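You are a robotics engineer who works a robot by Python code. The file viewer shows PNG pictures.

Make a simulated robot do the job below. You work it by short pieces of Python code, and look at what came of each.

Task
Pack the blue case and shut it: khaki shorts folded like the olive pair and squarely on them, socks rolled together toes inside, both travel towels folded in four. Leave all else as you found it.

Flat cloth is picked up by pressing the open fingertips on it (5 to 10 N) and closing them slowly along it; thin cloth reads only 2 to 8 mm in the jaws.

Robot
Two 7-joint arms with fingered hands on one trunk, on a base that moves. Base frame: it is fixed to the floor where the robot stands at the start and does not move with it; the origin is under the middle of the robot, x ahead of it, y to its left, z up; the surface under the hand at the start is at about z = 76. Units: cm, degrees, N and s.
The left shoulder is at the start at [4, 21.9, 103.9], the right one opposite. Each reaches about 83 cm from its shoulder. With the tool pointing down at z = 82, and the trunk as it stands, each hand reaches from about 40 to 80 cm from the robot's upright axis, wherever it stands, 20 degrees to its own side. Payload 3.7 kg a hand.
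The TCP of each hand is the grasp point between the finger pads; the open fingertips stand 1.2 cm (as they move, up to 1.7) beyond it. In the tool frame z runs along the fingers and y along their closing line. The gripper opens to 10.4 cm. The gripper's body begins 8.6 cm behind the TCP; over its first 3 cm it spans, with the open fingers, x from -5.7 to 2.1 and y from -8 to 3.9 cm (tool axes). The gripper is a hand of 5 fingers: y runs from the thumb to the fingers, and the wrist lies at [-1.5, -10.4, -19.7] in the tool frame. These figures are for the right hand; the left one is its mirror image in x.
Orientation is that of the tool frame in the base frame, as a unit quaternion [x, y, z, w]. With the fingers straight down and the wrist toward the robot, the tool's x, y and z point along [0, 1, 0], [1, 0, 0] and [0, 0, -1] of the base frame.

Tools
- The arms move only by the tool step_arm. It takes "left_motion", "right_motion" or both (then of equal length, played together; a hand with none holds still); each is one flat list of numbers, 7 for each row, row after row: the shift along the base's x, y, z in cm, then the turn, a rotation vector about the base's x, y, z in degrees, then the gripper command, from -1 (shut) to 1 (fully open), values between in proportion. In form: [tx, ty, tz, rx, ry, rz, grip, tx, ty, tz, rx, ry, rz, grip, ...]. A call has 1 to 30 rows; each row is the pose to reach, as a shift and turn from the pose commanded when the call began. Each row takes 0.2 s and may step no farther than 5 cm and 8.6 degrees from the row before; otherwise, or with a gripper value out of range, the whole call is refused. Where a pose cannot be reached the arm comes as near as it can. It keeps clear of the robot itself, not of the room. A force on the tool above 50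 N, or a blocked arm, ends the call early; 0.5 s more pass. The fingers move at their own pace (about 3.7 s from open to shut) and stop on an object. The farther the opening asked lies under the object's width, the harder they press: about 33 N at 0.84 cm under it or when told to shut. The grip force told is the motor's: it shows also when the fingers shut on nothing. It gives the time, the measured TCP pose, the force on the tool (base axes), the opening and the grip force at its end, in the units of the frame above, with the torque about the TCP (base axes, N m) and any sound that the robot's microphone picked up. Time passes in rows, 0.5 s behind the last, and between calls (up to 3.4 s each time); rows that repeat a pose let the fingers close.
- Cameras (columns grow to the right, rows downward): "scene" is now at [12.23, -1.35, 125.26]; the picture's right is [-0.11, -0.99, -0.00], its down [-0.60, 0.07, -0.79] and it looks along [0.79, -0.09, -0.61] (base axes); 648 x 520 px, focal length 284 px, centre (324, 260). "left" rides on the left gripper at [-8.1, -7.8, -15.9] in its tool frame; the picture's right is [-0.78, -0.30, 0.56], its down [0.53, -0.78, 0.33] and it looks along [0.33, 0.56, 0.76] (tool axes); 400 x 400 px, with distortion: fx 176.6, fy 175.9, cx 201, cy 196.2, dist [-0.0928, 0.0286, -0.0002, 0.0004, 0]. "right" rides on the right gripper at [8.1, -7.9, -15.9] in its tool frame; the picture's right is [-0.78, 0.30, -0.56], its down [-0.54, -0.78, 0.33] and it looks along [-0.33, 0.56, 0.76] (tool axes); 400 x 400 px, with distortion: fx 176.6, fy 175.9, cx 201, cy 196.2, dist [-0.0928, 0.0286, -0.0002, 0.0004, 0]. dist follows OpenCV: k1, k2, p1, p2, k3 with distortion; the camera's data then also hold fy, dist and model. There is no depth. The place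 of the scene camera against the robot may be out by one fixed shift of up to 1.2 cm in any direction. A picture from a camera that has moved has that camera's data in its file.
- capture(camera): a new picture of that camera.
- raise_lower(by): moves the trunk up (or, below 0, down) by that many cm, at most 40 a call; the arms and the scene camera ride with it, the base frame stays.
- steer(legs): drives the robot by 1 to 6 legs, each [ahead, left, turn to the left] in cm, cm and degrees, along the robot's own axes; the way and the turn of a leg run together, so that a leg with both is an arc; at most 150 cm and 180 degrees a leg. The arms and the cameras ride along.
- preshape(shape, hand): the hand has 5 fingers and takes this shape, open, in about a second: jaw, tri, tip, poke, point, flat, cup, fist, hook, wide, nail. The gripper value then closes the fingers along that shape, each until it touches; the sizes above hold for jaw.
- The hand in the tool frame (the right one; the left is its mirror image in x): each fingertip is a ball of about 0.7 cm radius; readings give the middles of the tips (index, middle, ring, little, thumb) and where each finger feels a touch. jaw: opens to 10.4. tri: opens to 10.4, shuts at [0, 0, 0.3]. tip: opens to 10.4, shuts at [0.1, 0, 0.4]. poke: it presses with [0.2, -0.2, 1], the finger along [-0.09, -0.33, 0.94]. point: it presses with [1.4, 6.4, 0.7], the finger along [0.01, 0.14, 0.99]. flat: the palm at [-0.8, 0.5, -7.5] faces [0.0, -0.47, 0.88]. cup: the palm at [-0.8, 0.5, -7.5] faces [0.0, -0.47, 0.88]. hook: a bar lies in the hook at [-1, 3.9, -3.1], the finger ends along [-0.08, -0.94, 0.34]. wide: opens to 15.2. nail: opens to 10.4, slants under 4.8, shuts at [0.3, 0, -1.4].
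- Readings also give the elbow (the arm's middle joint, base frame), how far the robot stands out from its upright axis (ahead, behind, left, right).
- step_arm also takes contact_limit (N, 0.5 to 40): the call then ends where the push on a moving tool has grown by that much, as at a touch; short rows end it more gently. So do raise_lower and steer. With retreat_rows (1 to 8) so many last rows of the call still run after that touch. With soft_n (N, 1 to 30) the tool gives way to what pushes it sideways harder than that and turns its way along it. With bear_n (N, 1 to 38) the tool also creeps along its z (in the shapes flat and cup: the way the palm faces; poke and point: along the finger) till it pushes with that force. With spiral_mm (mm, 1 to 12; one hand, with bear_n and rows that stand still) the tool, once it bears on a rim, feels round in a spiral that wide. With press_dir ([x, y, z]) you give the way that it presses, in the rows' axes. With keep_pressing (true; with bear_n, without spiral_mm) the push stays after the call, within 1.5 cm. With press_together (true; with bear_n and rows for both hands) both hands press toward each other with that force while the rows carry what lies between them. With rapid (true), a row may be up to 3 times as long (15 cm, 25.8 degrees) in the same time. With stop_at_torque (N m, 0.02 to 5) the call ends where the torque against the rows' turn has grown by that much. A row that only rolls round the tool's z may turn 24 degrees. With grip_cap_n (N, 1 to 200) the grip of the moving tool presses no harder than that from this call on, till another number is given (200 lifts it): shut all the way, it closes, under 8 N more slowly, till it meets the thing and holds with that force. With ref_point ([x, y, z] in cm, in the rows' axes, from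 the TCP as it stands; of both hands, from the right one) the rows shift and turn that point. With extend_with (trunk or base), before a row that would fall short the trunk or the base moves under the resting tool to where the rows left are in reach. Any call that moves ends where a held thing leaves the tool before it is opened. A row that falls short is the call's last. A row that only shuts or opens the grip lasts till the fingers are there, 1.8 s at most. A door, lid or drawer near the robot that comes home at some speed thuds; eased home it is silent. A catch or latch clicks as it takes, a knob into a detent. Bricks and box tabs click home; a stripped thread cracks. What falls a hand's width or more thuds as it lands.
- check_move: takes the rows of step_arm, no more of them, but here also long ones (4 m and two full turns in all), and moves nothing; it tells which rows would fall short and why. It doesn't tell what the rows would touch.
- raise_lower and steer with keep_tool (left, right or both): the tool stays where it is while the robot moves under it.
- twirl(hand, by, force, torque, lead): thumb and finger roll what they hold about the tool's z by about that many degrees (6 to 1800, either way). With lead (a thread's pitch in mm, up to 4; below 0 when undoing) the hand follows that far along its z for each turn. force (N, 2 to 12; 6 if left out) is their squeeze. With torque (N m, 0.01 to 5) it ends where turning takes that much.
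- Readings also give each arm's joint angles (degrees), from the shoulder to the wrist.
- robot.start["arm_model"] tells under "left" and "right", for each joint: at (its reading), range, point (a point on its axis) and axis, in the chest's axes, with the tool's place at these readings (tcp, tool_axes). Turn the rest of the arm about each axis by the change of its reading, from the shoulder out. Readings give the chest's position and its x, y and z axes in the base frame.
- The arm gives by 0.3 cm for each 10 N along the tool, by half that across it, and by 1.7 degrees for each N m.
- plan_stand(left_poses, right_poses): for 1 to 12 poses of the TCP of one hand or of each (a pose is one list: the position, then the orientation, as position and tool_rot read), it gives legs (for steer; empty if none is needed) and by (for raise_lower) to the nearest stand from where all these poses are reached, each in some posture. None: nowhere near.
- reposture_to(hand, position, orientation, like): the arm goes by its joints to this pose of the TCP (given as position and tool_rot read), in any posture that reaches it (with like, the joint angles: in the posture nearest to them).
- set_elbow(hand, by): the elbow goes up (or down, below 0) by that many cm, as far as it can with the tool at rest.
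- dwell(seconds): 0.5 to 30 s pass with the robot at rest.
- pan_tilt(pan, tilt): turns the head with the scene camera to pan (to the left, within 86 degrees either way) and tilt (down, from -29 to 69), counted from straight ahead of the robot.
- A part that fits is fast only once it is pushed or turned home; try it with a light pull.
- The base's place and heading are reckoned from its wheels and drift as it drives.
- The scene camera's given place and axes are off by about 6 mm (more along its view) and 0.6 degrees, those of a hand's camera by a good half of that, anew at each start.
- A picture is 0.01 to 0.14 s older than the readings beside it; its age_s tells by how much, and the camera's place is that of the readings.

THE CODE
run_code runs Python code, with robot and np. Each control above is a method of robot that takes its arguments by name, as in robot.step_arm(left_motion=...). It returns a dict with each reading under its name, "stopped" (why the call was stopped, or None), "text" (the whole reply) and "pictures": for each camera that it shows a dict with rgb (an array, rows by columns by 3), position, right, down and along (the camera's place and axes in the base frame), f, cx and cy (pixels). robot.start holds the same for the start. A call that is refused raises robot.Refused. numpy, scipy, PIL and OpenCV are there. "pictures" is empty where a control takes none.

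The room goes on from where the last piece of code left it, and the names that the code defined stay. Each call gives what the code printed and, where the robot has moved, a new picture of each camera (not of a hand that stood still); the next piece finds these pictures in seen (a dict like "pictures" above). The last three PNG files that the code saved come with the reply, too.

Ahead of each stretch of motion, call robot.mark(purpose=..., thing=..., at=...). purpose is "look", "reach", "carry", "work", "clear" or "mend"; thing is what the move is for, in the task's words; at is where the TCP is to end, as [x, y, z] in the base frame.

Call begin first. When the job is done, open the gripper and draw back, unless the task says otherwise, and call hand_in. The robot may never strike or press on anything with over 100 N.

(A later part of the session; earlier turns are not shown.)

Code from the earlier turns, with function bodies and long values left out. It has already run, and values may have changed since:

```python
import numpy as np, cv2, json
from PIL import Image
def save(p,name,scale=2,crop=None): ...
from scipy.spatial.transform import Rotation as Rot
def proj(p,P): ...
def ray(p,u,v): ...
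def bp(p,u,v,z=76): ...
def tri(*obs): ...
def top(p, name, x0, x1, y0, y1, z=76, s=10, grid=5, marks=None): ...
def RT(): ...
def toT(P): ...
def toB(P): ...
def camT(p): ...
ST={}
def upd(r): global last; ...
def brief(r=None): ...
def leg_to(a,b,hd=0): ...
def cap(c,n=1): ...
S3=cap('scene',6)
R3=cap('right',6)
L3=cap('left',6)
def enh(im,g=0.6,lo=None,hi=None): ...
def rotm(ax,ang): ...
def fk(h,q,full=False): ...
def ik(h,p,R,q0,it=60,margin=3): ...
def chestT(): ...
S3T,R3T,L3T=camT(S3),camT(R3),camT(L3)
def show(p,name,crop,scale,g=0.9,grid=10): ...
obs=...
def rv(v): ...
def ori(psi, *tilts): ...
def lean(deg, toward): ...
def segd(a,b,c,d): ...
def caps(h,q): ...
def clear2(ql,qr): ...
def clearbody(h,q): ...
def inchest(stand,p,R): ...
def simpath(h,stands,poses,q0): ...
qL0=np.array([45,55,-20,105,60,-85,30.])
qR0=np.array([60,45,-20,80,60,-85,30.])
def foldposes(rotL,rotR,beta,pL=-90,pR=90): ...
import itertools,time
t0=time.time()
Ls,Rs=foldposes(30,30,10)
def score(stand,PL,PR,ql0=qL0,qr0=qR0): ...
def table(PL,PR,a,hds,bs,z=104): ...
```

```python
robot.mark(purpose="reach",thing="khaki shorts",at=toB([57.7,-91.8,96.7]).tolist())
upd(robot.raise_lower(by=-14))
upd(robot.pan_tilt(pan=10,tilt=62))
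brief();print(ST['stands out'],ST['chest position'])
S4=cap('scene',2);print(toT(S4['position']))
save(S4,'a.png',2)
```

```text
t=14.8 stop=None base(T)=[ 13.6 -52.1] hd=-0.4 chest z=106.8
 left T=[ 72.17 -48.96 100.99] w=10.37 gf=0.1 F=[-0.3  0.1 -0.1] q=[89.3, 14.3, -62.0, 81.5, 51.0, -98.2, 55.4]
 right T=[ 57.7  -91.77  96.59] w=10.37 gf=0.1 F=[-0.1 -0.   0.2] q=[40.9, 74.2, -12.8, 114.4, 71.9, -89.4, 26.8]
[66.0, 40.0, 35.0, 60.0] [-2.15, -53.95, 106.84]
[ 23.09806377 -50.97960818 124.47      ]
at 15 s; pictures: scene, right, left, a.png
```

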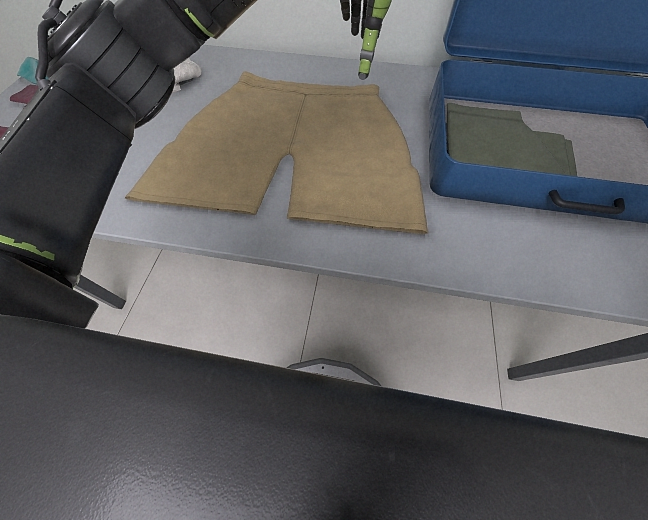

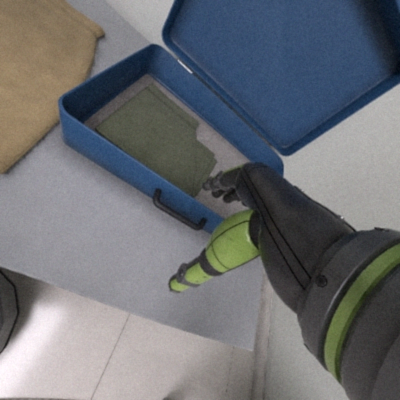

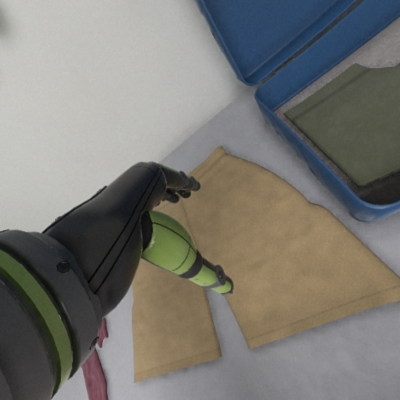

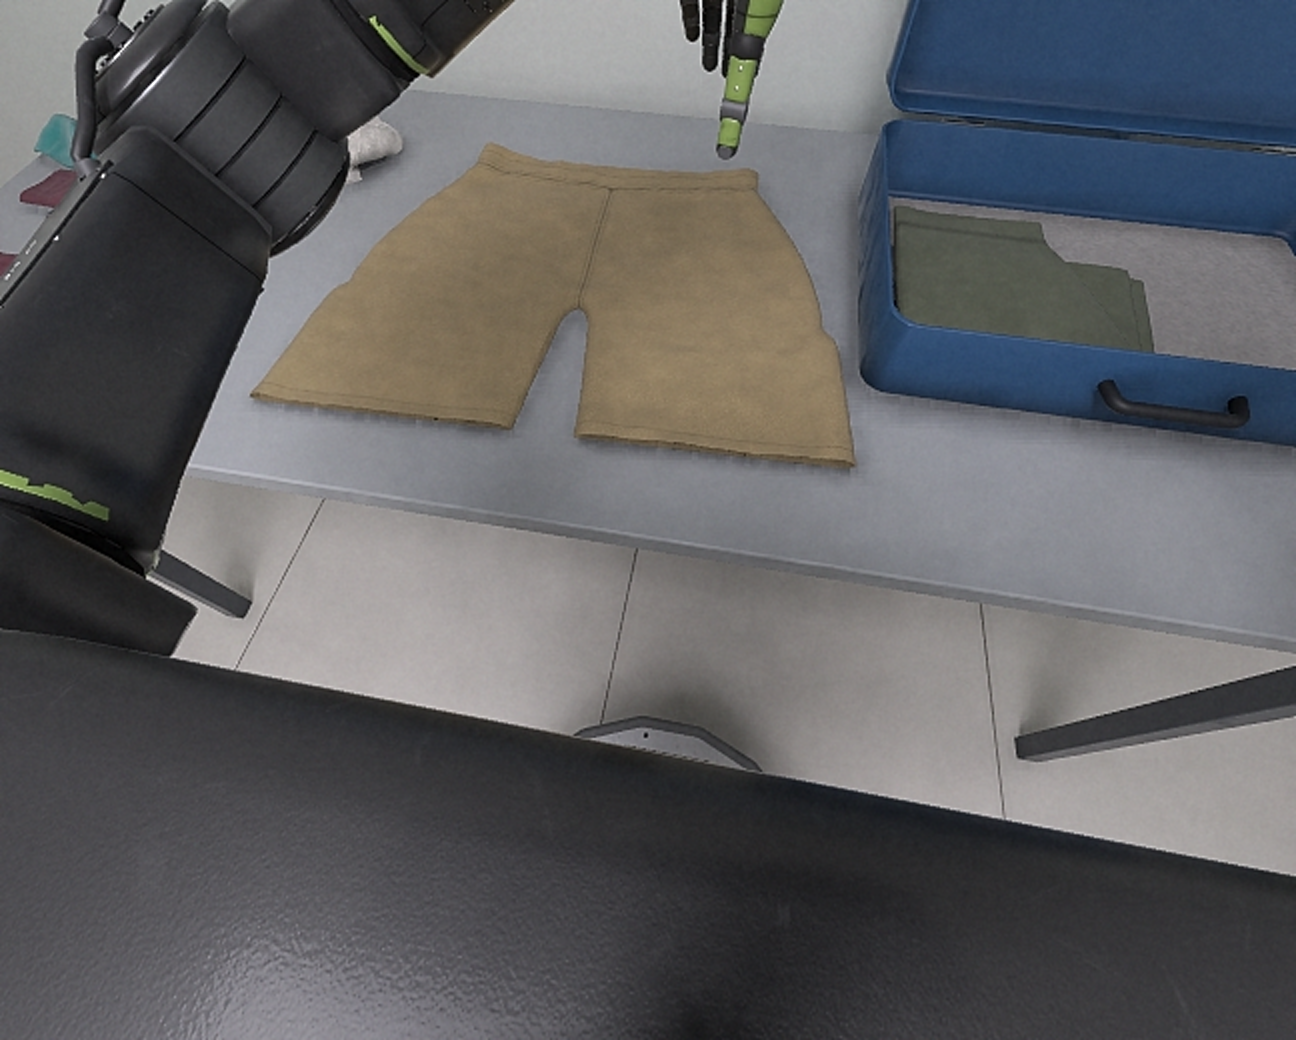

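```python
def pose(h):
    return toT(ST[h+'_position']), RT().T@Rot.from_quat(ST[h+'_tool_rot']).as_matrix()
def row(h,p,R,g,ref=None):
    p0,R0=pose(h) if ref is None else ref
    return list(toB(np.asarray(p,float)-p0))+list(toB(Rot.from_matrix(R@R0.T).as_rotvec(degrees=True)))+[float(g)]
def chk(L=None,R=None):
    kw={}
    if L: kw['left_motion']=[float(x) for p,Rm in L for x in row('left',p,Rm,1)]
    if R: kw['right_motion']=[float(x) for p,Rm in R for x in row('right',p,Rm,1)]
    return robot.check_move(**kw)
c,_=chestT()
Rb=ori(90,lean(60,-20))
seq=[(c*[1,1,0]+[45,-10,76],ori(60,lean(20,-30)))]+[(c*[1,1,0]+[d,0,76],Rb) for d in (30,25,20,15,10,5,0,-5,-10)]
r=chk(R=seq);print(r['text']);print({k:v for k,v in r.items() if k!='text'})
```

```text
right hand would fall short: row 9, 10 (row 9: the arm would meet the robot's body; short by 1.6 cm and 0.0 degrees; no clear posture reaches the last pose from here; it does with the base -7.1 cm ahead and 7.1 to the left; with extend_with the robot looks for a place from which the rows are in reach)
right fingertips at the last pose, as now bent (base frame): [[-9.8, -45.7, 78.2], [-8.9, -45.6, 76.8], [-7.6, -45.9, 75.6], [-5.5, -47.0, 75.3], [-14.5, -55.8, 74.3]]
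{'stopped': None, 'right hand would fall short': "row 9, 10 (row 9: the arm would meet the robot's body; short by 1.6 cm and 0.0 degrees; no clear posture reaches the last pose from here; it does with the base -7.1 cm ahead and 7.1 to the left; with extend_with the robot looks for a place from which the rows are in reach)", 'right fingertips at the last pose, as now bent (base frame)': [[-9.8, -45.7, 78.2], [-8.9, -45.6, 76.8], [-7.6, -45.9, 75.6], [-5.5, -47.0, 75.3], [-14.5, -55.8, 74.3]], 'pictures': {}}
at 15 s; pictures: scene
```

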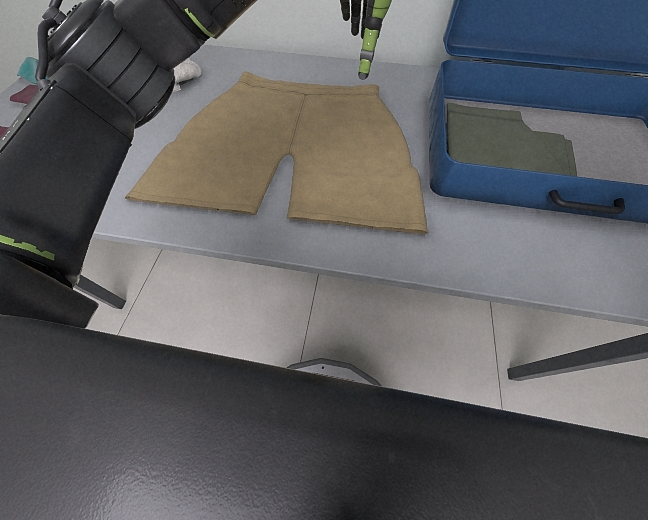

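```python
for z in (84,70,64,58,52):
    seq=[(c*[1,1,0]+[40,-10,76],ori(60,lean(20,-30))),(c*[1,1,0]+[28,-4,z],ori(90,lean(30,-30)))]+[(c*[1,1,0]+[d,0,z],ori(90,lean(45 if z>60 else 30,-30))) for d in (24,21,18,15,12,9,6,3,0,-3)]
    r=chk(R=seq);print(z,r['text'][:200])
print(bp(camT(S4),510,375,0),bp(camT(S4),123,304,0))
```

```text
84 right hand would fall short: row 8, 9, 10, 11, 12 (row 8: joint 4 at its end (1 is at the shoulder); short by 0.5 cm and 0.0 degrees; the last pose is in reach with the trunk moved by 15.0 cm; with ex
70 every row is in reach
right fingertips at the last pose, as now bent (base frame): [[-3.4, -47.8, 72.3], [-2.1, -47.8, 71.3], [-0.6, -48.2, 70.5], [1.4, -49.5, 70.9], [-7.5, -57.8, 67.9]]
64 every row is in reach
right fingertips at the last pose, as now bent (base frame): [[-3.4, -47.8, 66.3], [-2.1, -47.8, 65.3], [-0.6, -48.2, 64.5], [1.4, -49.5, 64.9], [-7.5, -57.8, 61.9]]
58 every row is in reach
right fingertips at the last pose, as now bent (base frame): [[-3.8, -47.4, 59.6], [-2.3, -47.7, 58.8], [-0.6, -48.2, 58.4], [1.3, -49.4, 59.3], [-7.2, -58.2, 56.5]]
52 every row is in reach
right fingertips at the last pose, as now bent (base frame): [[-3.8, -47.4, 53.6], [-2.3, -47.7, 52.8], [-0.6, -48.2, 52.4], [1.3, -49.4, 53.3], [-7.2, -58.2, 50.5]]
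[ 4.84376193e+01 -1.23331588e+02 -1.42108547e-14] [ 5.00747576e+01  4.74548144e+01 -1.42108547e-14]
at 15 s; pictures: scene
```

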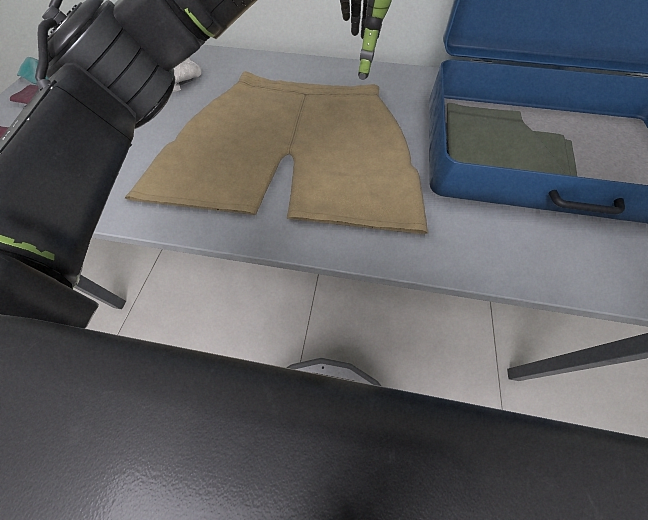

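```python
def clearbody(h,q):
    A=caps(h,q)[1:];out=[]
    for a in A:
        out.append(segd(a[0],a[1],np.array([1,-12,-2.]),np.array([1,12,-2.]))-a[2]-11)
        out.append(segd(a[0],a[1],np.array([-10,0,-60.]),np.array([-6,0,-10.]))-a[2]-11)
        out.append(segd(a[0],a[1],np.array([3,-3,20.]),np.array([3,3,20.]))-a[2]-11)
    return min(out)
for a in (30,34):
  print('A',a,'start opt1')
  table((np.array([60,-4.2,77]),ori(-90)),(np.array([99.5,-14.5,77]),ori(75,lean(8,165))),a,[0,10,20,30],[-10,-18,-26,-34,-42],z=107)
  print('end opt1')
  table((np.array([61,-63.5,79.5]),ori(-90,lean(25,-90))),(np.array([100.5,-51,79.5]),ori(80,lean(10,180),lean(30,-90))),a,[0,10,20,30],[-52,-60,-68,-76,-84],z=107)
  print('start opt2')
  table((np.array([99.5,-14.5,77]),ori(-90,lean(10,180))),(np.array([60,-4.2,77]),ori(90)),a,[0,-10,-20,-30],[20,12,4,-4,-12],z=107)
  print('end opt2')
  table((np.array([100.5,-51,79.5]),ori(-75,lean(15,180),lean(25,-90))),(np.array([61,-63.5,79.5]),ori(90,lean(30,-90))),a,[0,-10,-20,-30],[-25,-33,-41,-49,-57],z=107)
```

```text
A 30 start opt1
hd 0 b-10 -- 0.0/ 1.5 | b-18 -- 0.0/ 3.3 | b-26 -- 0.0/ 5.6 | b-34 -- 0.0/13.3 | b-42 -- 0.0/23.3
hd 10 b-10 e121/ 38 c11 | b-18 e122/ 26 c13 | b-26 -- 0.0/ 7.8 | b-34 -- 0.0/ 5.2 | b-42 -- 0.0/10.3
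hd 20 b-10 e113/ 57 c12 | b-18 e114/ 51 c15 | b-26 e110/ 38 c18 | b-34 -- 0.0/ 1.9 | b-42 -- 0.0/ 5.5
hd 30 b-10 e104/ 70 c13 | b-18 e105/ 66 c16 | b-26 e101/ 58 c20 | b-34 e 94/ 41 c20 | b-42 -- 0.0/ 4.3
end opt1
hd 0 b-52 -- 0.0/ 3.5 | b-60 -- 0.0/ 4.7 | b-68 -- 0.0/ 6.9 | b-76 -- 0.0/12.3 | b-84 -- 0.0/14.8
hd 10 b-52 e 89/ 14 c-2 | b-60 -- 0.0/ 0.8 | b-68 -- 0.0/ 2.9 | b-76 -- 0.0/ 6.2 | b-84 -- 0.0/10.4
hd 20 b-52 -- 1.2/ 0.0 | b-60 e 95/ 42 c 3 | b-68 e105/ 28 c 6 | b-76 -- 0.0/ 8.5 | b-84 -- 0.0/ 6.5
hd 30 b-52 -- 7.3/ 0.0 | b-60 e 88/ 59 c 4 | b-68 e 98/ 51 c 8 | b-76 e103/ 35 c10 | b-84 -- 0.0/ 8.0
start opt2
hd 0 b20 --20.4/ 0.0 | b12 --17.3/ 0.0 | b4 --11.3/ 0.0 | b-4 -- 7.1/ 0.0 | b-12 -- 4.6/ 0.0
hd -10 b20 --17.5/ 0.0 | b12 --10.6/ 0.0 | b4 -- 6.4/ 0.0 | b-4 -- 2.9/ 0.0 | b-12 -- 0.7/ 0.0
hd -20 b20 --11.6/ 0.0 | b12 -- 6.5/ 0.0 | b4 -- 2.2/ 0.0 | b-4 e 27/110 c10 | b-12 e 43/103 c 7
hd -30 b20 -- 7.0/ 0.0 | b12 -- 2.2/ 0.0 | b4 e 34/105 c13 | b-4 e 52/102 c10 | b-12 e 61/ 95 c 7
end opt2
hd 0 b-25 --16.7/ 0.0 | b-33 --11.0/ 0.0 | b-41 -- 8.1/ 0.0 | b-49 -- 3.5/ 0.0 | b-57 -- 0.8/ 0.0
hd -10 b-25 --14.7/ 0.0 | b-33 -- 7.2/ 0.0 | b-41 -- 2.9/ 0.0 | b-49 e 24/111 c18 | b-57 e 43/115 c15
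hd -20 b-25 -- 8.0/ 0.0 | b-33 -- 2.9/ 0.0 | b-41 e 30/ 95 c19 | b-49 e 52/103 c19 | b-57 e 62/107 c17
hd -30 b-25 -- 3.8/ 0.0 | b-33 e 28/ 73 c19 | b-41 e 54/ 85 c19 | b-49 e 67/ 94 c19 | b-57 e 75/ 98 c17
A 34 start opt1
hd 0 b-10 e137/ 39 c 6 | b-18 e138/ 26 c 8 | b-26 -- 0.0/ 1.7 | b-34 -- 0.0/ 5.4 | b-42 -- 0.0/10.8
hd 10 b-10 e129/ 59 c 8 | b-18 e130/ 52 c10 | b-26 e127/ 37 c14 | b-34 -- 0.0/ 4.2 | b-42 -- 0.0/ 8.9
hd 20 b-10 e121/ 73 c 9 | b-18 e122/ 68 c11 | b-26 e119/ 58 c16 | b-34 e112/ 39 c18 | b-42 -- 0.0/ 8.8
hd 30 b-10 e114/ 83 c10 | b-18 e114/ 80 c13 | b-26 e110/ 72 c17 | b-34 e103/ 59 c20 | b-42 e 91/ 35 c19
end opt1
hd 0 b-52 e103/ 19 c-1 | b-60 -- 0.0/ 0.7 | b-68 -- 0.0/ 3.1 | b-76 -- 0.0/10.1 | b-84 -- 0.0/11.1
hd 10 b-52 e 96/ 48 c 0 | b-60 e111/ 43 c 4 | b-68 e121/ 28 c 5 | b-76 -- 0.0/ 9.7 | b-84 -- 0.0/ 6.4
hd 20 b-52 -- 0.8/ 0.0 | b-60 e104/ 61 c 3 | b-68 e114/ 52 c 5 | b-76 e121/ 34 c 8 | b-84 -- 0.0/ 5.6
hd 30 b-52 -- 6.3/ 0.0 | b-60 e 97/ 73 c 1 | b-68 e107/ 67 c 5 | b-76 e113/ 55 c 8 | b-84 e115/ 33 c12
start opt2
hd 0 b20 --17.6/ 0.0 | b12 --11.2/ 0.0 | b4 -- 6.7/ 0.0 | b-4 -- 3.1/ 0.0 | b-12 -- 0.7/ 0.0
hd -10 b20 --15.2/ 0.0 | b12 -- 7.2/ 0.0 | b4 -- 2.6/ 0.0 | b-4 e 26/126 c 7 | b-12 e 44/117 c 6
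hd -20 b20 -- 8.2/ 0.0 | b12 -- 3.0/ 0.0 | b4 e 32/122 c10 | b-4 e 52/119 c 7 | b-12 e 62/111 c 5
hd -30 b20 -- 4.1/ 0.0 | b12 e 30/114 c14 | b4 e 55/114 c11 | b-4 e 68/111 c 7 | b-12 e 75/104 c 4
end opt2
hd 0 b-25 --14.3/ 0.0 | b-33 -- 8.0/ 0.0 | b-41 -- 3.0/ 0.0 | b-49 e 22/126 c15 | b-57 e 43/130 c11
hd -10 b-25 -- 8.6/ 0.0 | b-33 -- 3.8/ 0.0 | b-41 e 27/111 c17 | b-49 e 51/119 c16 | b-57 e 62/123 c12
hd -20 b-25 -- 4.9/ 0.0 | b-33 e 20/ 92 c17 | b-41 e 53/104 c20 | b-49 e 67/112 c18 | b-57 e 76/115 c14
hd -30 b-25 -- 0.8/ 0.0 | b-33 e 50/ 82 c20 | b-41 e 69/ 95 c20 | b-49 e 80/103 c18 | b-57 e 87/107 c16
at 15 s; pictures: none, as the robot has not moved
```

```python
def drive(a,b,hd,**kw):
    upd(robot.steer(legs=[leg_to(a,b,hd)],**kw));brief()
def look_at(a,b,z=76):
    c,Rc=chestT();d=Rc.T@(np.array([a,b,z])-(c+Rc@np.array([11,0,20.])))
    pan=np.degrees(np.arctan2(d[1],d[0]));tilt=np.degrees(np.arctan2(-d[2],np.hypot(d[0],d[1])))
    upd(robot.pan_tilt(pan=float(np.clip(pan,-85,85)),tilt=float(np.clip(tilt,-28,68))))
def mark(p,t,at): robot.mark(purpose=p,thing=t,at=[float(round(x,1)) for x in toB(at)])
print(score((32,2,-27,107),(np.array([99.5,-14.5,77]),ori(-90,lean(5,180))),(np.array([59.5,-4.2,77]),ori(80))))
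mark('reach','khaki shorts',[86,-20,101])
drive(32,2,-27)
look_at(80,-22)
S5=cap('scene',2);S5T=camT(S5)
top(S5T,'a.png',45,122,-70,55,z=76.3,s=10)
```

```text
(np.float64(0.010554363802783498), np.float64(0.00972277555174586), np.float64(9.821447484494747), array([ 67.71918839,  14.03790679, -41.79734578,  34.4487128 ,
        71.65581222, -68.24115746, -59.93091822]), array([ 39.54994704,  14.74945104, -59.46205461, 117.65689783,
        64.94289603, -85.63357007, -25.31911622]))
t=18.2 stop=None base(T)=[31.9  1.5] hd=-27.5 chest z=106.8
 left T=[ 85.21 -22.21 100.99] w=10.37 gf=0.1 F=[-0.2  0.2 -0.2] q=[89.4, 14.2, -62.0, 81.6, 51.0, -98.3, 55.5]
 right T=[ 53.03 -53.91  96.55] w=10.37 gf=0.1 F=[-0.2 -0.2  0. ] q=[40.8, 74.3, -12.7, 114.3, 71.9, -89.2, 26.7]
at 19 s; pictures: scene, right, left, a.png
```

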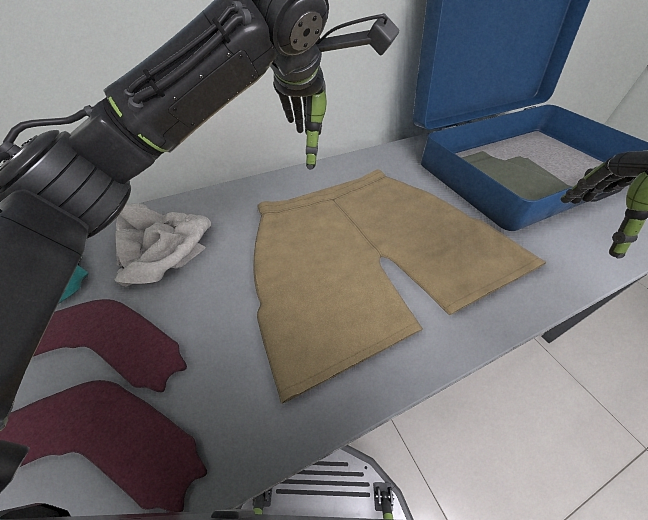

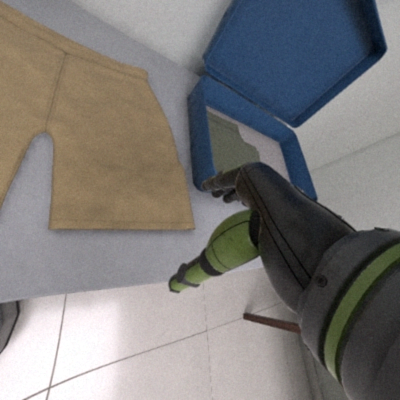

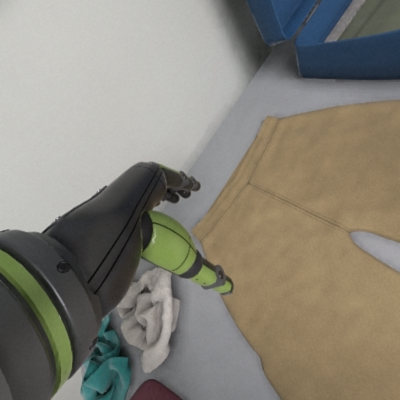

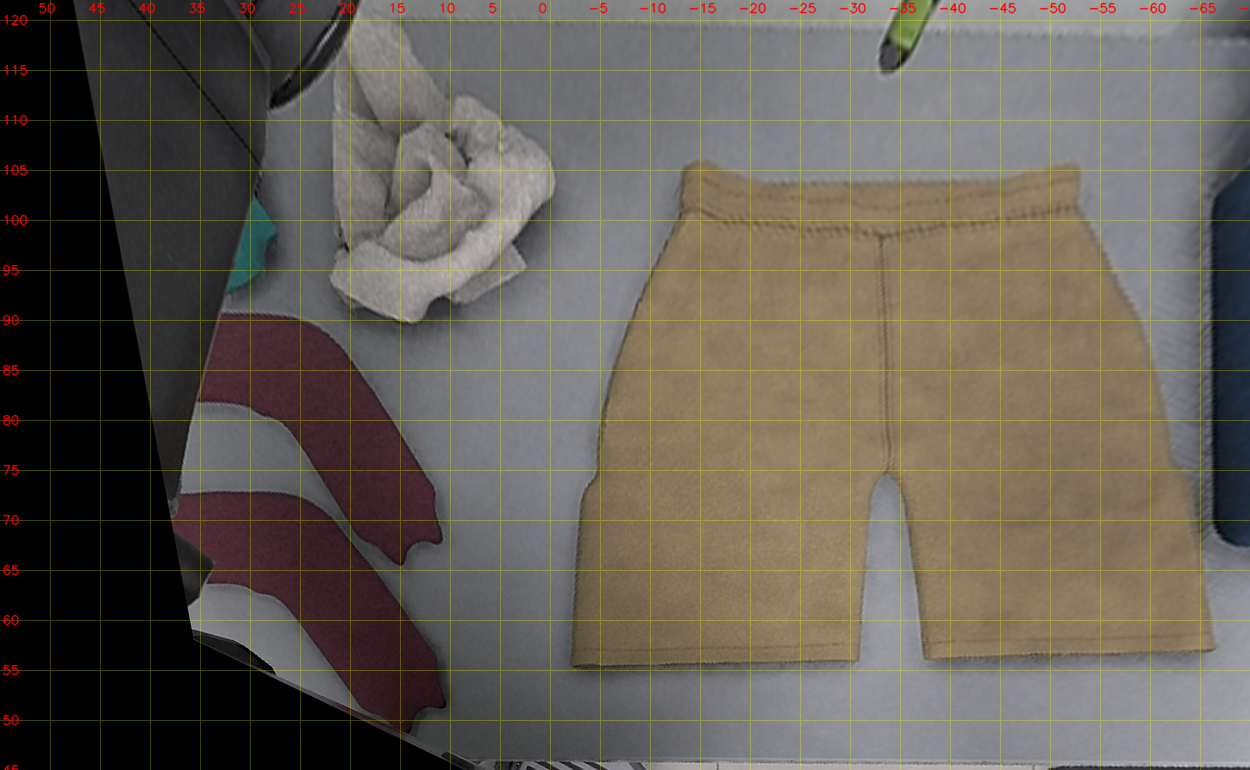

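```python
from scipy.interpolate import PchipInterpolator, CubicSpline
from scipy.spatial.transform import RotationSpline, Slerp
GR={'left':1.0,'right':1.0}
def gw(w): return float(np.clip(w/10.4*2-1,-1,1))
def curve(h,wps):
    # wps: list of (p,R,g) or (p,R,g,u); None entries keep the previous
    p0,R0=pose(h);P=[p0];Rs=[R0];G=[GR[h]];U=[0]
    for w in wps:
        P.append(P[-1] if w[0] is None else np.asarray(w[0],float));Rs.append(Rs[-1] if w[1] is None else w[1]);G.append(G[-1] if w[2] is None else w[2])
        U.append(w[3] if len(w)>3 else None)
    if any(u is None for u in U):
        d=[max(np.linalg.norm(P[i+1]-P[i])/4,np.degrees(Rot.from_matrix(Rs[i+1]@Rs[i].T).magnitude())/7.5,.3) for i in range(len(P)-1)]
        U=np.r_[0,np.cumsum(d)]/np.sum(d)
    U=np.array(U,float)/U[-1]
    fp=PchipInterpolator(U,np.array(P)) ;fr=Slerp(U,Rot.from_matrix(np.array(Rs)))
    return lambda u:(fp(u),fr(u).as_matrix(),float(np.interp(u,U,G)))
def plan(L=None,R=None,v=4.0,w=7.5,nmin=2,ease=True):
    cs={h:curve(h,x) for h,x in (('left',L),('right',R)) if x}
    us=np.linspace(0,1,201);cost=np.zeros(200)
    for h,c in cs.items():
        S=[c(u) for u in us]
        dp=np.array([np.linalg.norm(S[i+1][0]-S[i][0]) for i in range(200)])/v
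        dr=np.degrees((Rot.from_matrix([s[1] for s in S[1:]])*Rot.from_matrix([s[1] for s in S[:-1]]).inv()).magnitude())/w
        cost=np.maximum(cost,np.maximum(dp,dr))
    cost=np.maximum(cost,nmin/200);C=np.r_[0,np.cumsum(cost)]
    n=int(np.ceil(C[-1]-1e-6));wt=np.ones(n)
    if ease and n>=4: n+=1;wt=np.ones(n);wt[0]=wt[-1]=.5
    s=np.cumsum(wt)/wt.sum()*C[-1];uu=np.clip(np.interp(s,C,us),0,1)
    return {h:[c(u) for u in uu] for h,c in cs.items()}
def rows_of(pl,i0=0,i1=None):
    return {h+'_motion':[float(x) for p,Rm,g in seq[i0:i1] for x in row(h,p,Rm,g)] for h,seq in pl.items()}
def check(pl):
    n=len(next(iter(pl.values())))
    if n>30:
        idx=np.unique(np.linspace(0,n-1,30).round().astype(int));pl={h:[s[i] for i in idx] for h,s in pl.items()}
    t=robot.check_move(**rows_of(pl))['text'];t='\n'.join(l for l in t.split('\n') if 'fingertips' not in l)
    return n,t
def run(pl,quiet=False,**kw):
    n=len(next(iter(pl.values())));k=int(np.ceil(n/30));ed=np.linspace(0,n,k+1).round().astype(int)
    for i in range(k):
        r=upd(robot.step_arm(**rows_of(pl,ed[i],ed[i+1]),**kw))
        for h in pl:GR[h]=pl[h][ed[i+1]-1][2]
        if r['stopped']:break
    if not quiet:
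        brief()
        for h in pl:
            p,Rm=pose(h);e=np.linalg.norm(p-pl[h][-1][0]);er=np.degrees(Rot.from_matrix(Rm@pl[h][-1][1].T).magnitude())
            if e>.4 or er>1.5:print('  !',h,'off by %.1f cm %.1f deg'%(e,er))
    return r
def go(L=None,R=None,v=4.0,w=7.5,nmin=2,force=False,**kw):
    pl=plan(L,R,v,w,nmin);n,t=check(pl)
    if 'every row is in reach' not in t and not force:
        raise RuntimeError('not moved: %d rows; %s'%(n,t))
    return run(pl,**kw)
RL1=ori(-90,lean(5,180));RR1=ori(85)
pl=plan(L=[([96,-17,92],ori(-75,lean(4,180)),gw(5)),([99.5,-16.3,83],RL1,gw(5))],R=[([57,-22,92],ori(60),gw(5)),([58.5,-6.1,83],RR1,gw(5))])
print(check(pl))
def simplan(pl,stand=None):
    c,Rc=chestT();out={}
    for h in('left','right'):
        q=np.array(ST[h+'_joint angles'],float);qs=[]
        n=len(next(iter(pl.values())))
        for i in range(n):
            if h in pl:
                p,Rm,g=pl[h][i];q,e,er=ik(h,Rc.T@(p-c),Rc.T@Rm,q)
            qs.append(q)
        out[h]=qs
    print('clear',[int(clear2(a,b)) for a,b in zip(out['left'],out['right'])]);print(out['left'][-1].round(),out['right'][-1].round())
simplan(pl)
```

```text
(18, 'every row is in reach')
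clear [24, 26, 27, 28, 28, 27, 26, 25, 25, 24, 23, 22, 22, 21, 21, 18, 15, 13]
[ 77.  15. -54.  33.  83. -69. -56.] [ 50.  15. -57. 120.  77. -89. -23.]
at 19 s; pictures: scene
```

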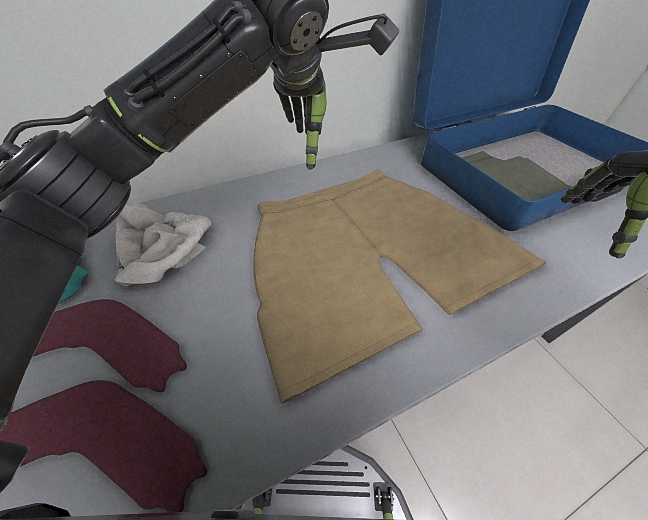

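```python
mark('reach','khaki shorts',[99.5,-16.3,83])
run(pl)
print(ST['left_fingertips'],ST['right_fingertips'])
def tips(h):
    p,Rm=pose(h);return p+np.array(ST[h+'_fingertips'])@Rm.T
def snap(n=2):
    global SC,LC,RC
    SC,LC,RC=[camT(cap(c,n)) for c in('scene','left','right')]
snap()
print(tips('left').round(1),tips('right').round(1))
a=top(LC,None,85,115,-30,0,z=76.5,s=20,marks=tips('left'));b=top(RC,None,45,75,-20,10,z=76.3,s=20,marks=tips('right'))
Image.fromarray(np.hstack([a,b])).save('a.png')
def overlay(p,pts,name,scale=2,crop=None):
    im=cv2.resize(p['rgb'],None,fx=scale,fy=scale,interpolation=cv2.INTER_CUBIC)
    for X in pts:
        u,v=proj(p,X);cv2.circle(im,(int((u+.5)*scale),int((v+.5)*scale)),3,(255,0,255),1,cv2.LINE_AA)
    if crop: im=im[crop[1]*scale:crop[3]*scale,crop[0]*scale:crop[2]*scale]
    if name:Image.fromarray(im).save(name)
    return im
overlay(SC,np.vstack([tips('left'),tips('right')]),'b.png',3,(130,100,520,450))
```

```text
t=24.2 stop=None base(T)=[31.9  1.5] hd=-27.5 chest z=106.8
 left T=[ 99.43 -16.13  83.15] w=4.98 gf=0.1 F=[ 0.1  0.  -0.4] q=[76.0, 15.8, -52.1, 35.7, 80.4, -70.5, -54.4]
 right T=[58.4  -6.02 83.18] w=5.02 gf=0.0 F=[ 0.1 -0.2  0. ] q=[50.3, 15.3, -57.7, 120.7, 77.4, -89.2, -21.8]
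[[-0.62, 3.19, 0.44], [1.12, 3.16, 0.46], [2.64, 3.29, -0.04], [4.27, 3.53, -1.23], [-0.04, -3.34, 0.31]] [[0.57, 3.21, 0.33], [-1.13, 3.28, 0.43], [-2.71, 3.17, -0.02], [-4.35, 3.51, -1.18], [-0.01, -3.32, 0.31]]
[[ 98.8 -19.3  82.7]
 [100.6 -19.3  82.8]
 [102.1 -19.4  83.4]
 [103.6 -19.7  84.7]
 [ 99.4 -12.8  82.8]] [[58.1 -2.8 82.8]
 [59.8 -2.9 82.7]
 [61.4 -3.1 83.2]
 [63.  -2.9 84.4]
 [58.1 -9.3 82.9]]
at 24 s; pictures: scene, right, left, a.png, b.png
```

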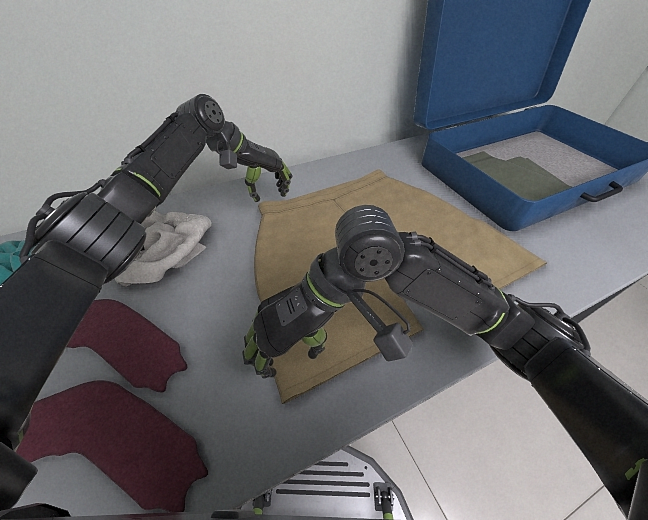

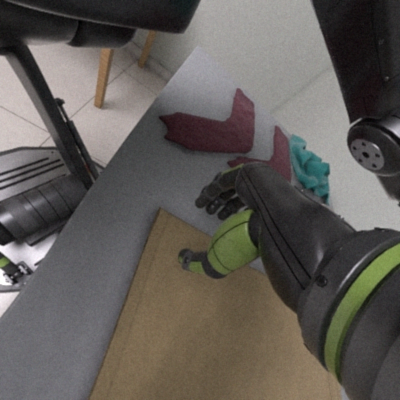

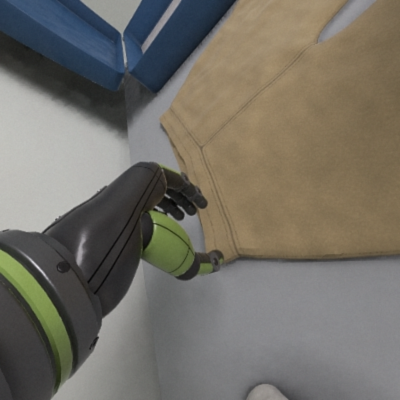

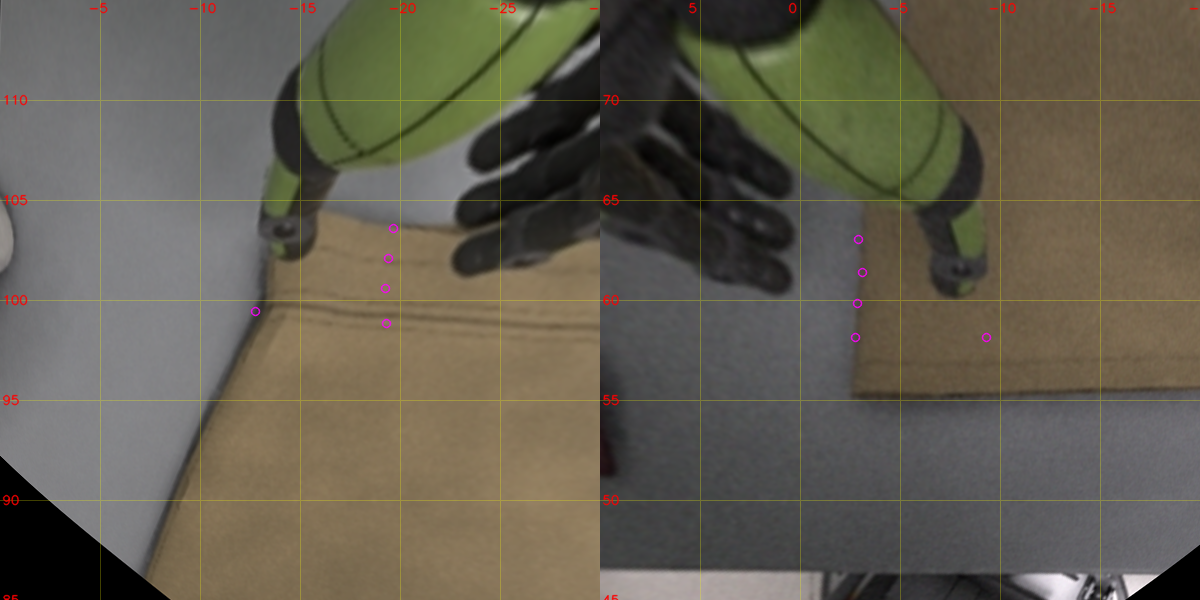

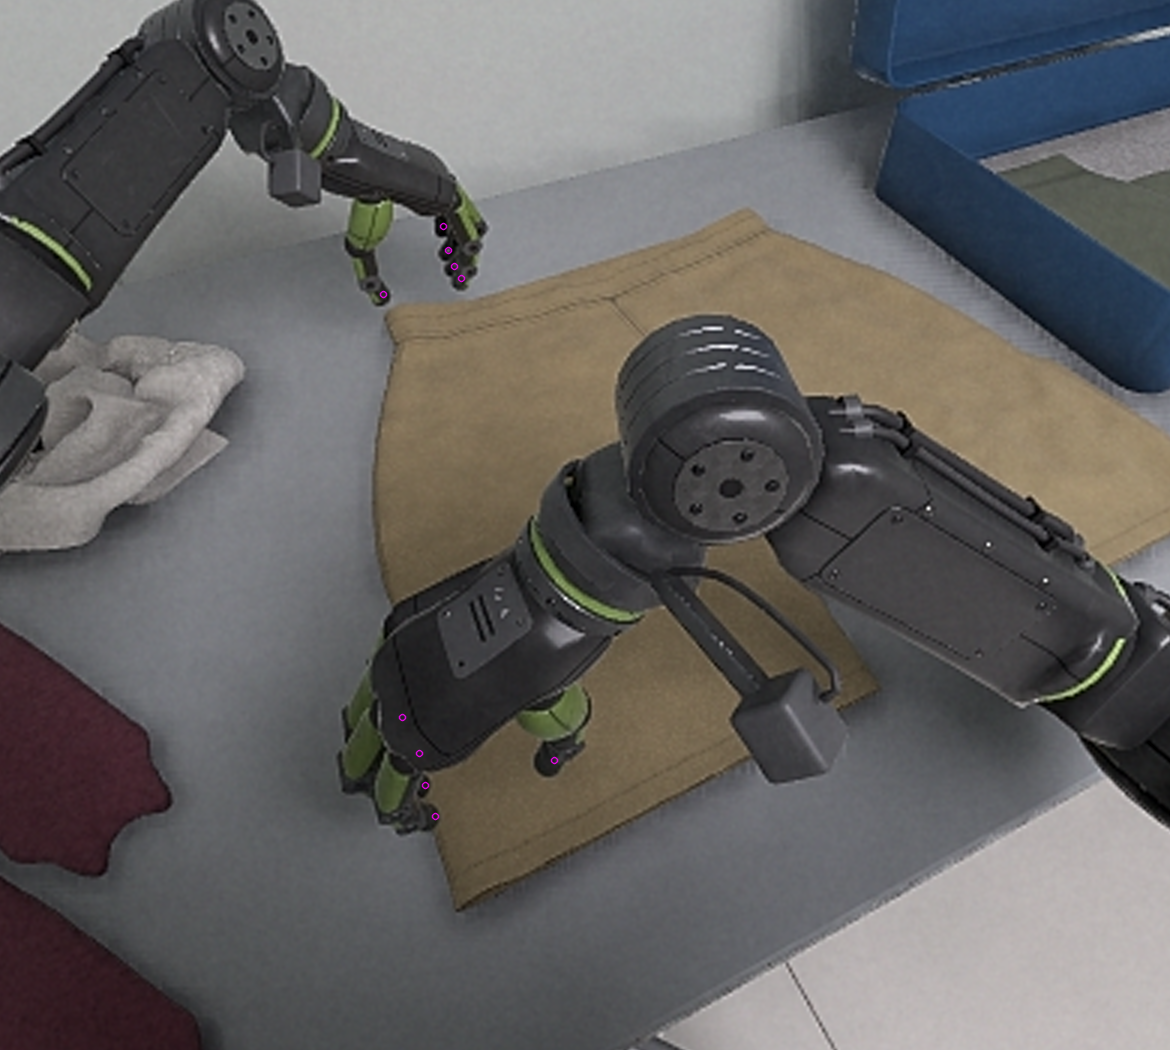

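```python
mark('reach','khaki shorts',[99.6,-17.2,77.3])
go(L=[([99.6,-17.2,78.6],RL1,None)],R=[([58.5,-6.8,78.3],RR1,None)],v=2.5,quiet=True)
def hold_rows(hs,n,g=None,shift=None,g0=None):
    kw={}
    for h in hs:
        rows=[]
        for i in range(n):
            f=(i+1)/n
            gg=GR[h] if g is None else GR[h]+((g[h] if isinstance(g,dict) else g)-GR[h])*f
            s=np.zeros(3) if not shift or h not in shift else toB(np.array(shift[h],float))*f
            rows+=[*map(float,s),0,0,0,float(gg)]
        kw[h+'_motion']=rows
    return kw
r=upd(robot.step_arm(**hold_rows(['left','right'],5),bear_n=7))
print(r['text'])
```

```text
t: 26.6
left_position: [90.07, -46.02, 77.85]
left_tool_rot: [0.988, -0.149, 0.045, 0.012]
left_force: [-0.6, 1.3, 6.0]
left_mean force: [-0.17, 0.61, 3.21]
left_torque: [-0.15, 0.09, -0.03]
left_width: 4.98
left_gripper_force: 0.1
left_shape: jaw
left_fingertips: [[-0.54, 3.03, 0.43], [1.12, 3.16, 0.46], [2.64, 3.29, -0.04], [4.27, 3.53, -1.23], [-0.04, -3.34, 0.31]]
left_joint angles: [73.9, 10.3, -50.4, 24.1, 80.6, -64.7, -63.3]
left_elbow: [73.91, -13.4, 99.39]
right_position: [53.79, -23.8, 76.95]
right_tool_rot: [0.193, 0.981, 0.001, 0.001]
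right_force: [-0.7, 0.2, 2.7]
right_mean force: [-0.16, 0.02, 0.64]
right_torque: [-0.08, 0.01, -0.03]
right_width: 5.05
right_gripper_force: 0.2
right_shape: jaw
right_fingertips: [[0.57, 3.21, 0.33], [-1.0, 3.2, 0.32], [-2.71, 3.17, -0.02], [-4.35, 3.51, -1.18], [0.07, -3.31, 0.25]]
right_joint angles: [43.6, 19.3, -61.3, 117.7, 72.3, -83.3, -30.5]
right_elbow: [27.79, -47.78, 85.42]
left joints allow a turn about the tool's z of: [0.0, -120.0]
right joints allow a turn about the tool's z of: [100.0, -170.0]
trunk travel left (down, up): [-30.6, 16.5]
robot x, y, heading: [30.92, -7.99, -44.7]
stands out: [75.0, 40.0, 33.0, 38.0]
chest position: [30.99, -7.9, 106.81]
chest axes: [[0.7156, -0.6985, -0.001], [0.6985, 0.7156, -0.0002], [0.0009, -0.0006, 1.0]]
head pan, tilt: [1.5, 49.9]
at 27 s; pictures: scene, right, left
```

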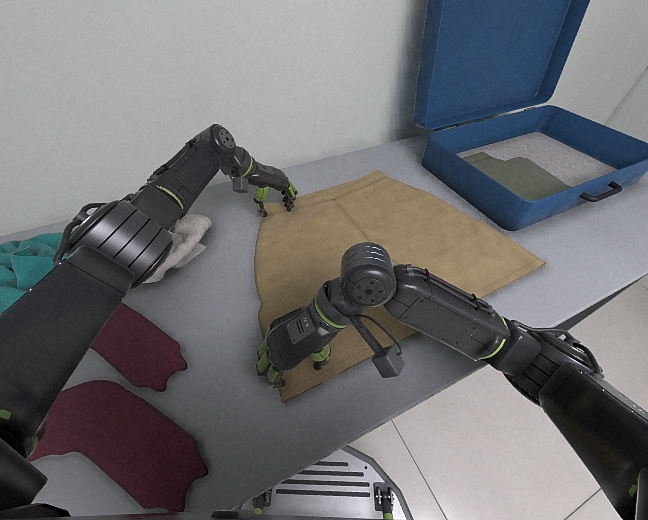

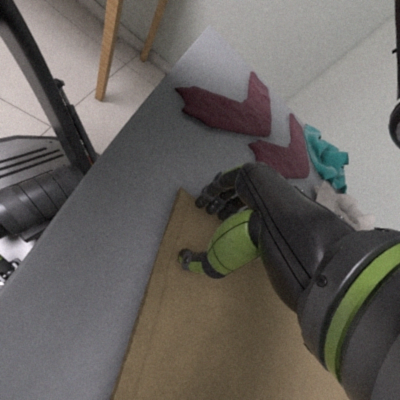

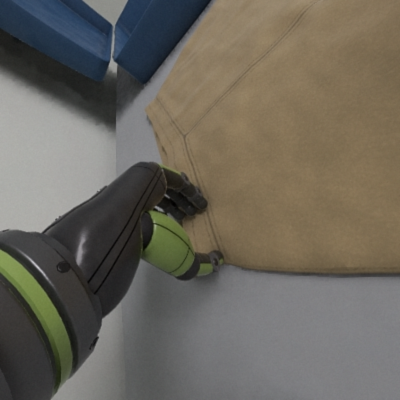

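```python
def contact(h):
    F=toT(ST[h+'_force']);M=toT(ST[h+'_torque'])*100
    return 'F=%s centre(a,b)=(%.1f,%.1f)'%(F.round(1),-M[1]/max(F[2],.3),M[0]/max(F[2],.3))
def press(hs,n,bear,rot=None,g=None,shift=None,**kw):
    k=hold_rows(hs,n,g,shift)
    for h in hs:
        if rot and h in rot:
            A=np.array(k[h+'_motion']).reshape(-1,7);A[:,3:6]=np.outer(np.minimum(1,np.arange(1,n+1)/min(n,3)),toB(rot[h]));k[h+'_motion']=A.ravel().tolist()
    if bear: kw['bear_n']=bear
    r=upd(robot.step_arm(**k,**kw))
    if g is not None:
        for h in hs:GR[h]=g[h] if isinstance(g,dict) else g
    brief()
    for h in hs:print(h,contact(h),[ (k,v) for k,v in r.items() if 'touch' in k or 'sound' in k])
    return r
mark('work','khaki shorts',[99.6,-17.2,77.6])
r=press(['left','right'],4,8,rot={'left':lean(3,90),'right':lean(3,90)})
print(tips('left').round(2),tips('right').round(2));print(list(r.keys()))
```

```text
t=27.9 stop=None base(T)=[31.9  1.5] hd=-27.5 chest z=106.8
 left T=[ 99.6  -17.41  77.92] w=5.21 gf=0.0 F=[-1.5  1.1  8.9] q=[72.4, 11.7, -49.0, 26.7, 81.6, -63.9, -63.6]
 right T=[58.42 -6.76 77.04] w=4.86 gf=0.0 F=[-1.7 -0.4  9.7] q=[44.7, 18.3, -62.4, 117.7, 71.0, -84.7, -28.9]
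left F=[-1.5  1.1  8.9] centre(a,b)=(0.0,3.4) []
right F=[-1.7 -0.4  9.7] centre(a,b)=(0.5,3.0) []
[[ 99.03 -20.68  77.63]
 [100.76 -20.58  77.73]
 [102.23 -20.68  78.38]
 [103.74 -20.85  79.73]
 [ 99.59 -14.05  77.3 ]] [[ 58.09  -3.63  76.55]
 [ 59.77  -3.62  76.57]
 [ 61.39  -3.83  76.97]
 [ 63.05  -3.59  78.14]
 [ 58.14 -10.04  76.76]]
['stopped', 'text', 't', 'left_position', 'left_tool_rot', 'left_force', 'left_torque', 'left_width', 'left_gripper_force', 'left_shape', 'left_fingertips', 'left_joint angles', 'left_elbow', 'right_position', 'right_tool_rot', 'right_force', 'right_torque', 'right_width', 'right_gripper_force', 'right_shape', 'right_fingertips', 'right_joint angles', 'right_elbow', "left joints allow a turn about the tool's z of", "right joints allow a turn about the tool's z of", 'trunk travel left (down, up)', 'robot x, y, heading', 'stands out', 'chest position', 'chest axes', 'head pan, tilt', 'pictures']
at 28 s; pictures: scene
```

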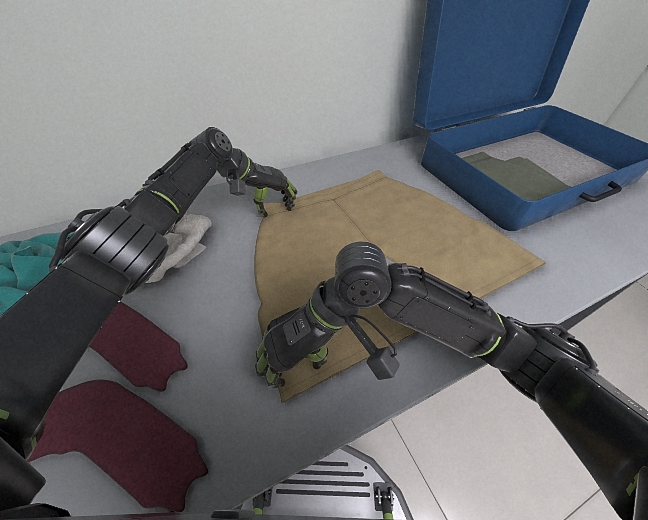

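```python
mark('work','khaki shorts',[99.6,-19.3,77.6])
r=press(['left','right'],14,7,rot={'left':lean(-1.3,90),'right':lean(-1.3,90)},g=-1,shift={'left':[0,-2,0],'right':[0,-2,0]})
print(r['text'][:900])
snap(1)
Image.fromarray(np.hstack([show(LC,None,(130,140,290,300),4,grid=0),show(RC,None,(130,140,290,300),4,grid=0)])).save('a.png')
```

```text
t=31.0 stop=None base(T)=[31.9  1.5] hd=-27.5 chest z=106.8
 left T=[ 99.66 -19.07  77.8 ] w=1.03 gf=29.3 F=[1.6 1.5 7.4] q=[78.0, 3.6, -47.7, 9.1, 82.5, -62.6, -72.0]
 right T=[58.39 -8.57 76.82] w=0.72 gf=23.6 F=[-1.9 -0.3  9.7] q=[44.2, 21.3, -60.8, 117.9, 73.3, -84.1, -32.0]
left F=[1.6 1.5 7.4] centre(a,b)=(-1.1,-0.5) []
right F=[-1.9 -0.3  9.7] centre(a,b)=(-0.2,0.7) []
t: 31.0
left_position: [89.56, -47.69, 77.8]
left_tool_rot: [0.988, -0.148, 0.043, 0.027]
left_force: [2.0, 1.0, 7.4]
left_torque: [-0.01, 0.09, -0.01]
left_width: 1.03
left_gripper_force: 29.3
left_shape: jaw
left_fingertips: [[-0.9, 1.22, 0.33], [1.15, 1.21, 0.29], [2.61, 0.86, -0.01], [4.17, 0.98, -1.14], [-0.31, -0.42, 0.03]]
left_joint angles: [78.0, 3.6, -47.7, 9.1, 82.5, -62.6, -72.0]
left_elbow: [71.8, -16.49, 101.59]
left hand out of reach, approached as far as the arm can: row 13 (row 13: the arm is stretched; short by 0.0 cm and 0.0 degrees)
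right_position: [53.25, -25.45, 76.82]
right_tool_rot: [0.191, 0.982, -0.012, 0.0]
right_force: [-1.9, 0.3, 9.7]
right_torque: [0.07, 0.0, 0.03]
right_width: 0.72
right_gripper_force: 23.6
right_shape: jaw
right_fingertips: [[0.56, 1.06, 0.3], [-1.16, 1.22, 0.31], [-2.77, 0.85, 0.13], [-4.26, 1.06, -1.23], [-0.21, 0.43, -0.35]]
right_joint
at 31 s; pictures: scene, right, left, a.png
```

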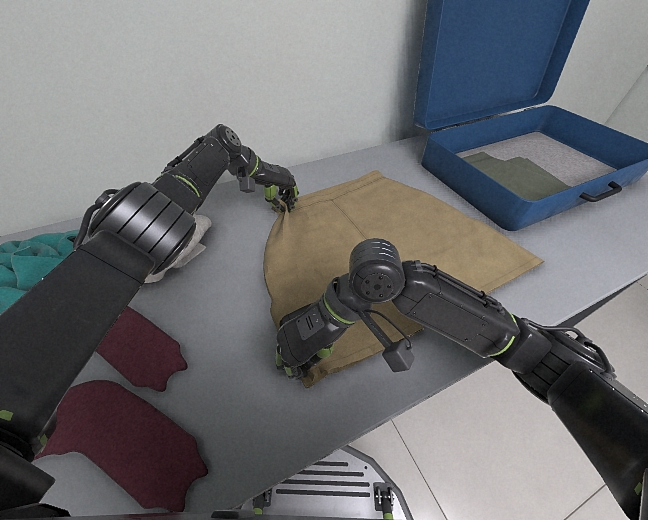

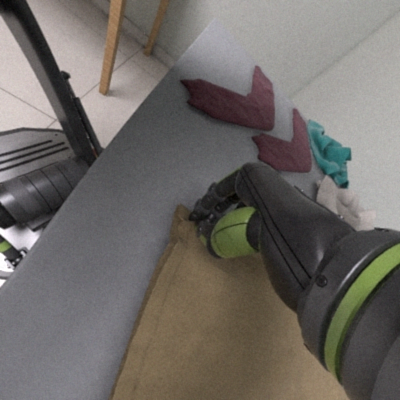

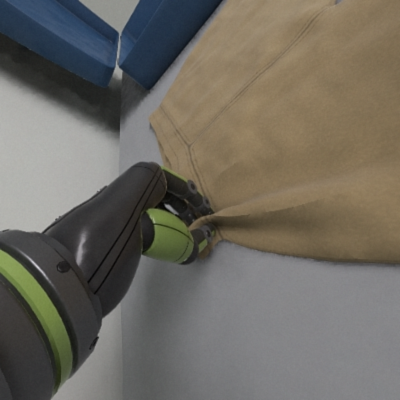

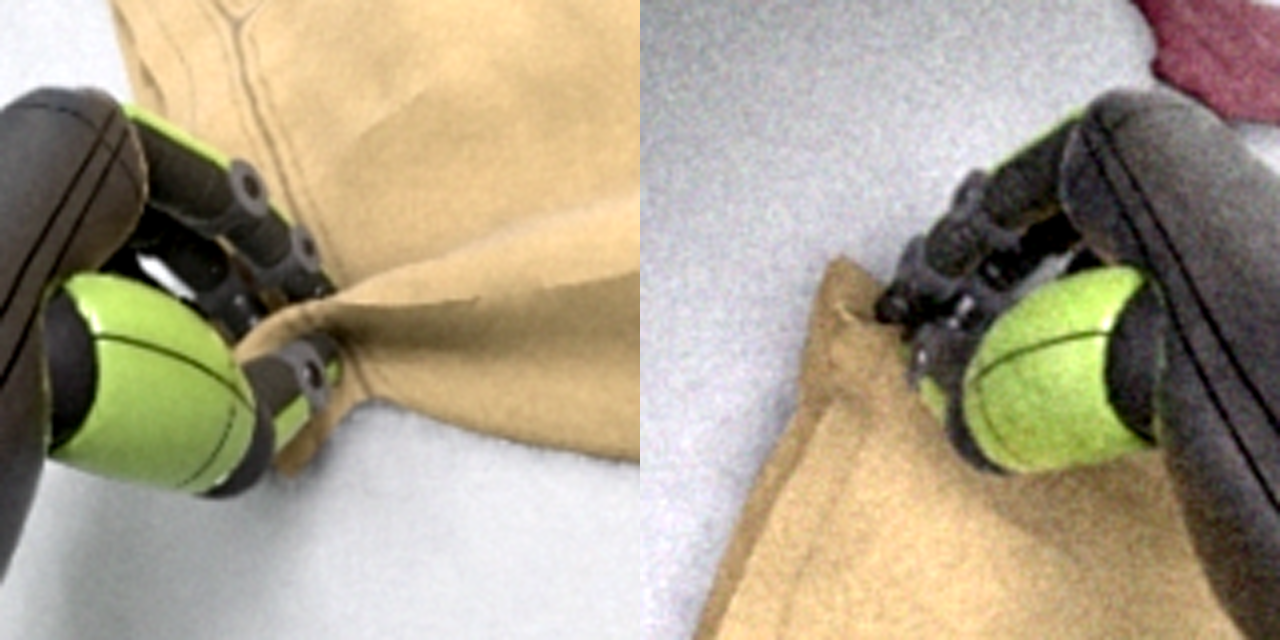

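```python
snap(5)
show(RC,'a.png',(150,170,270,290),9,g=0.8,grid=0)
show(SC,'b.png',(240,280,440,410),6,g=0.8,grid=0)
top(SC,'c.png',45,112,-70,5,z=76.3,s=14,marks=np.vstack([tips('left'),tips('right')]))
```

```text
at 31 s; pictures: a.png, b.png, c.png
```

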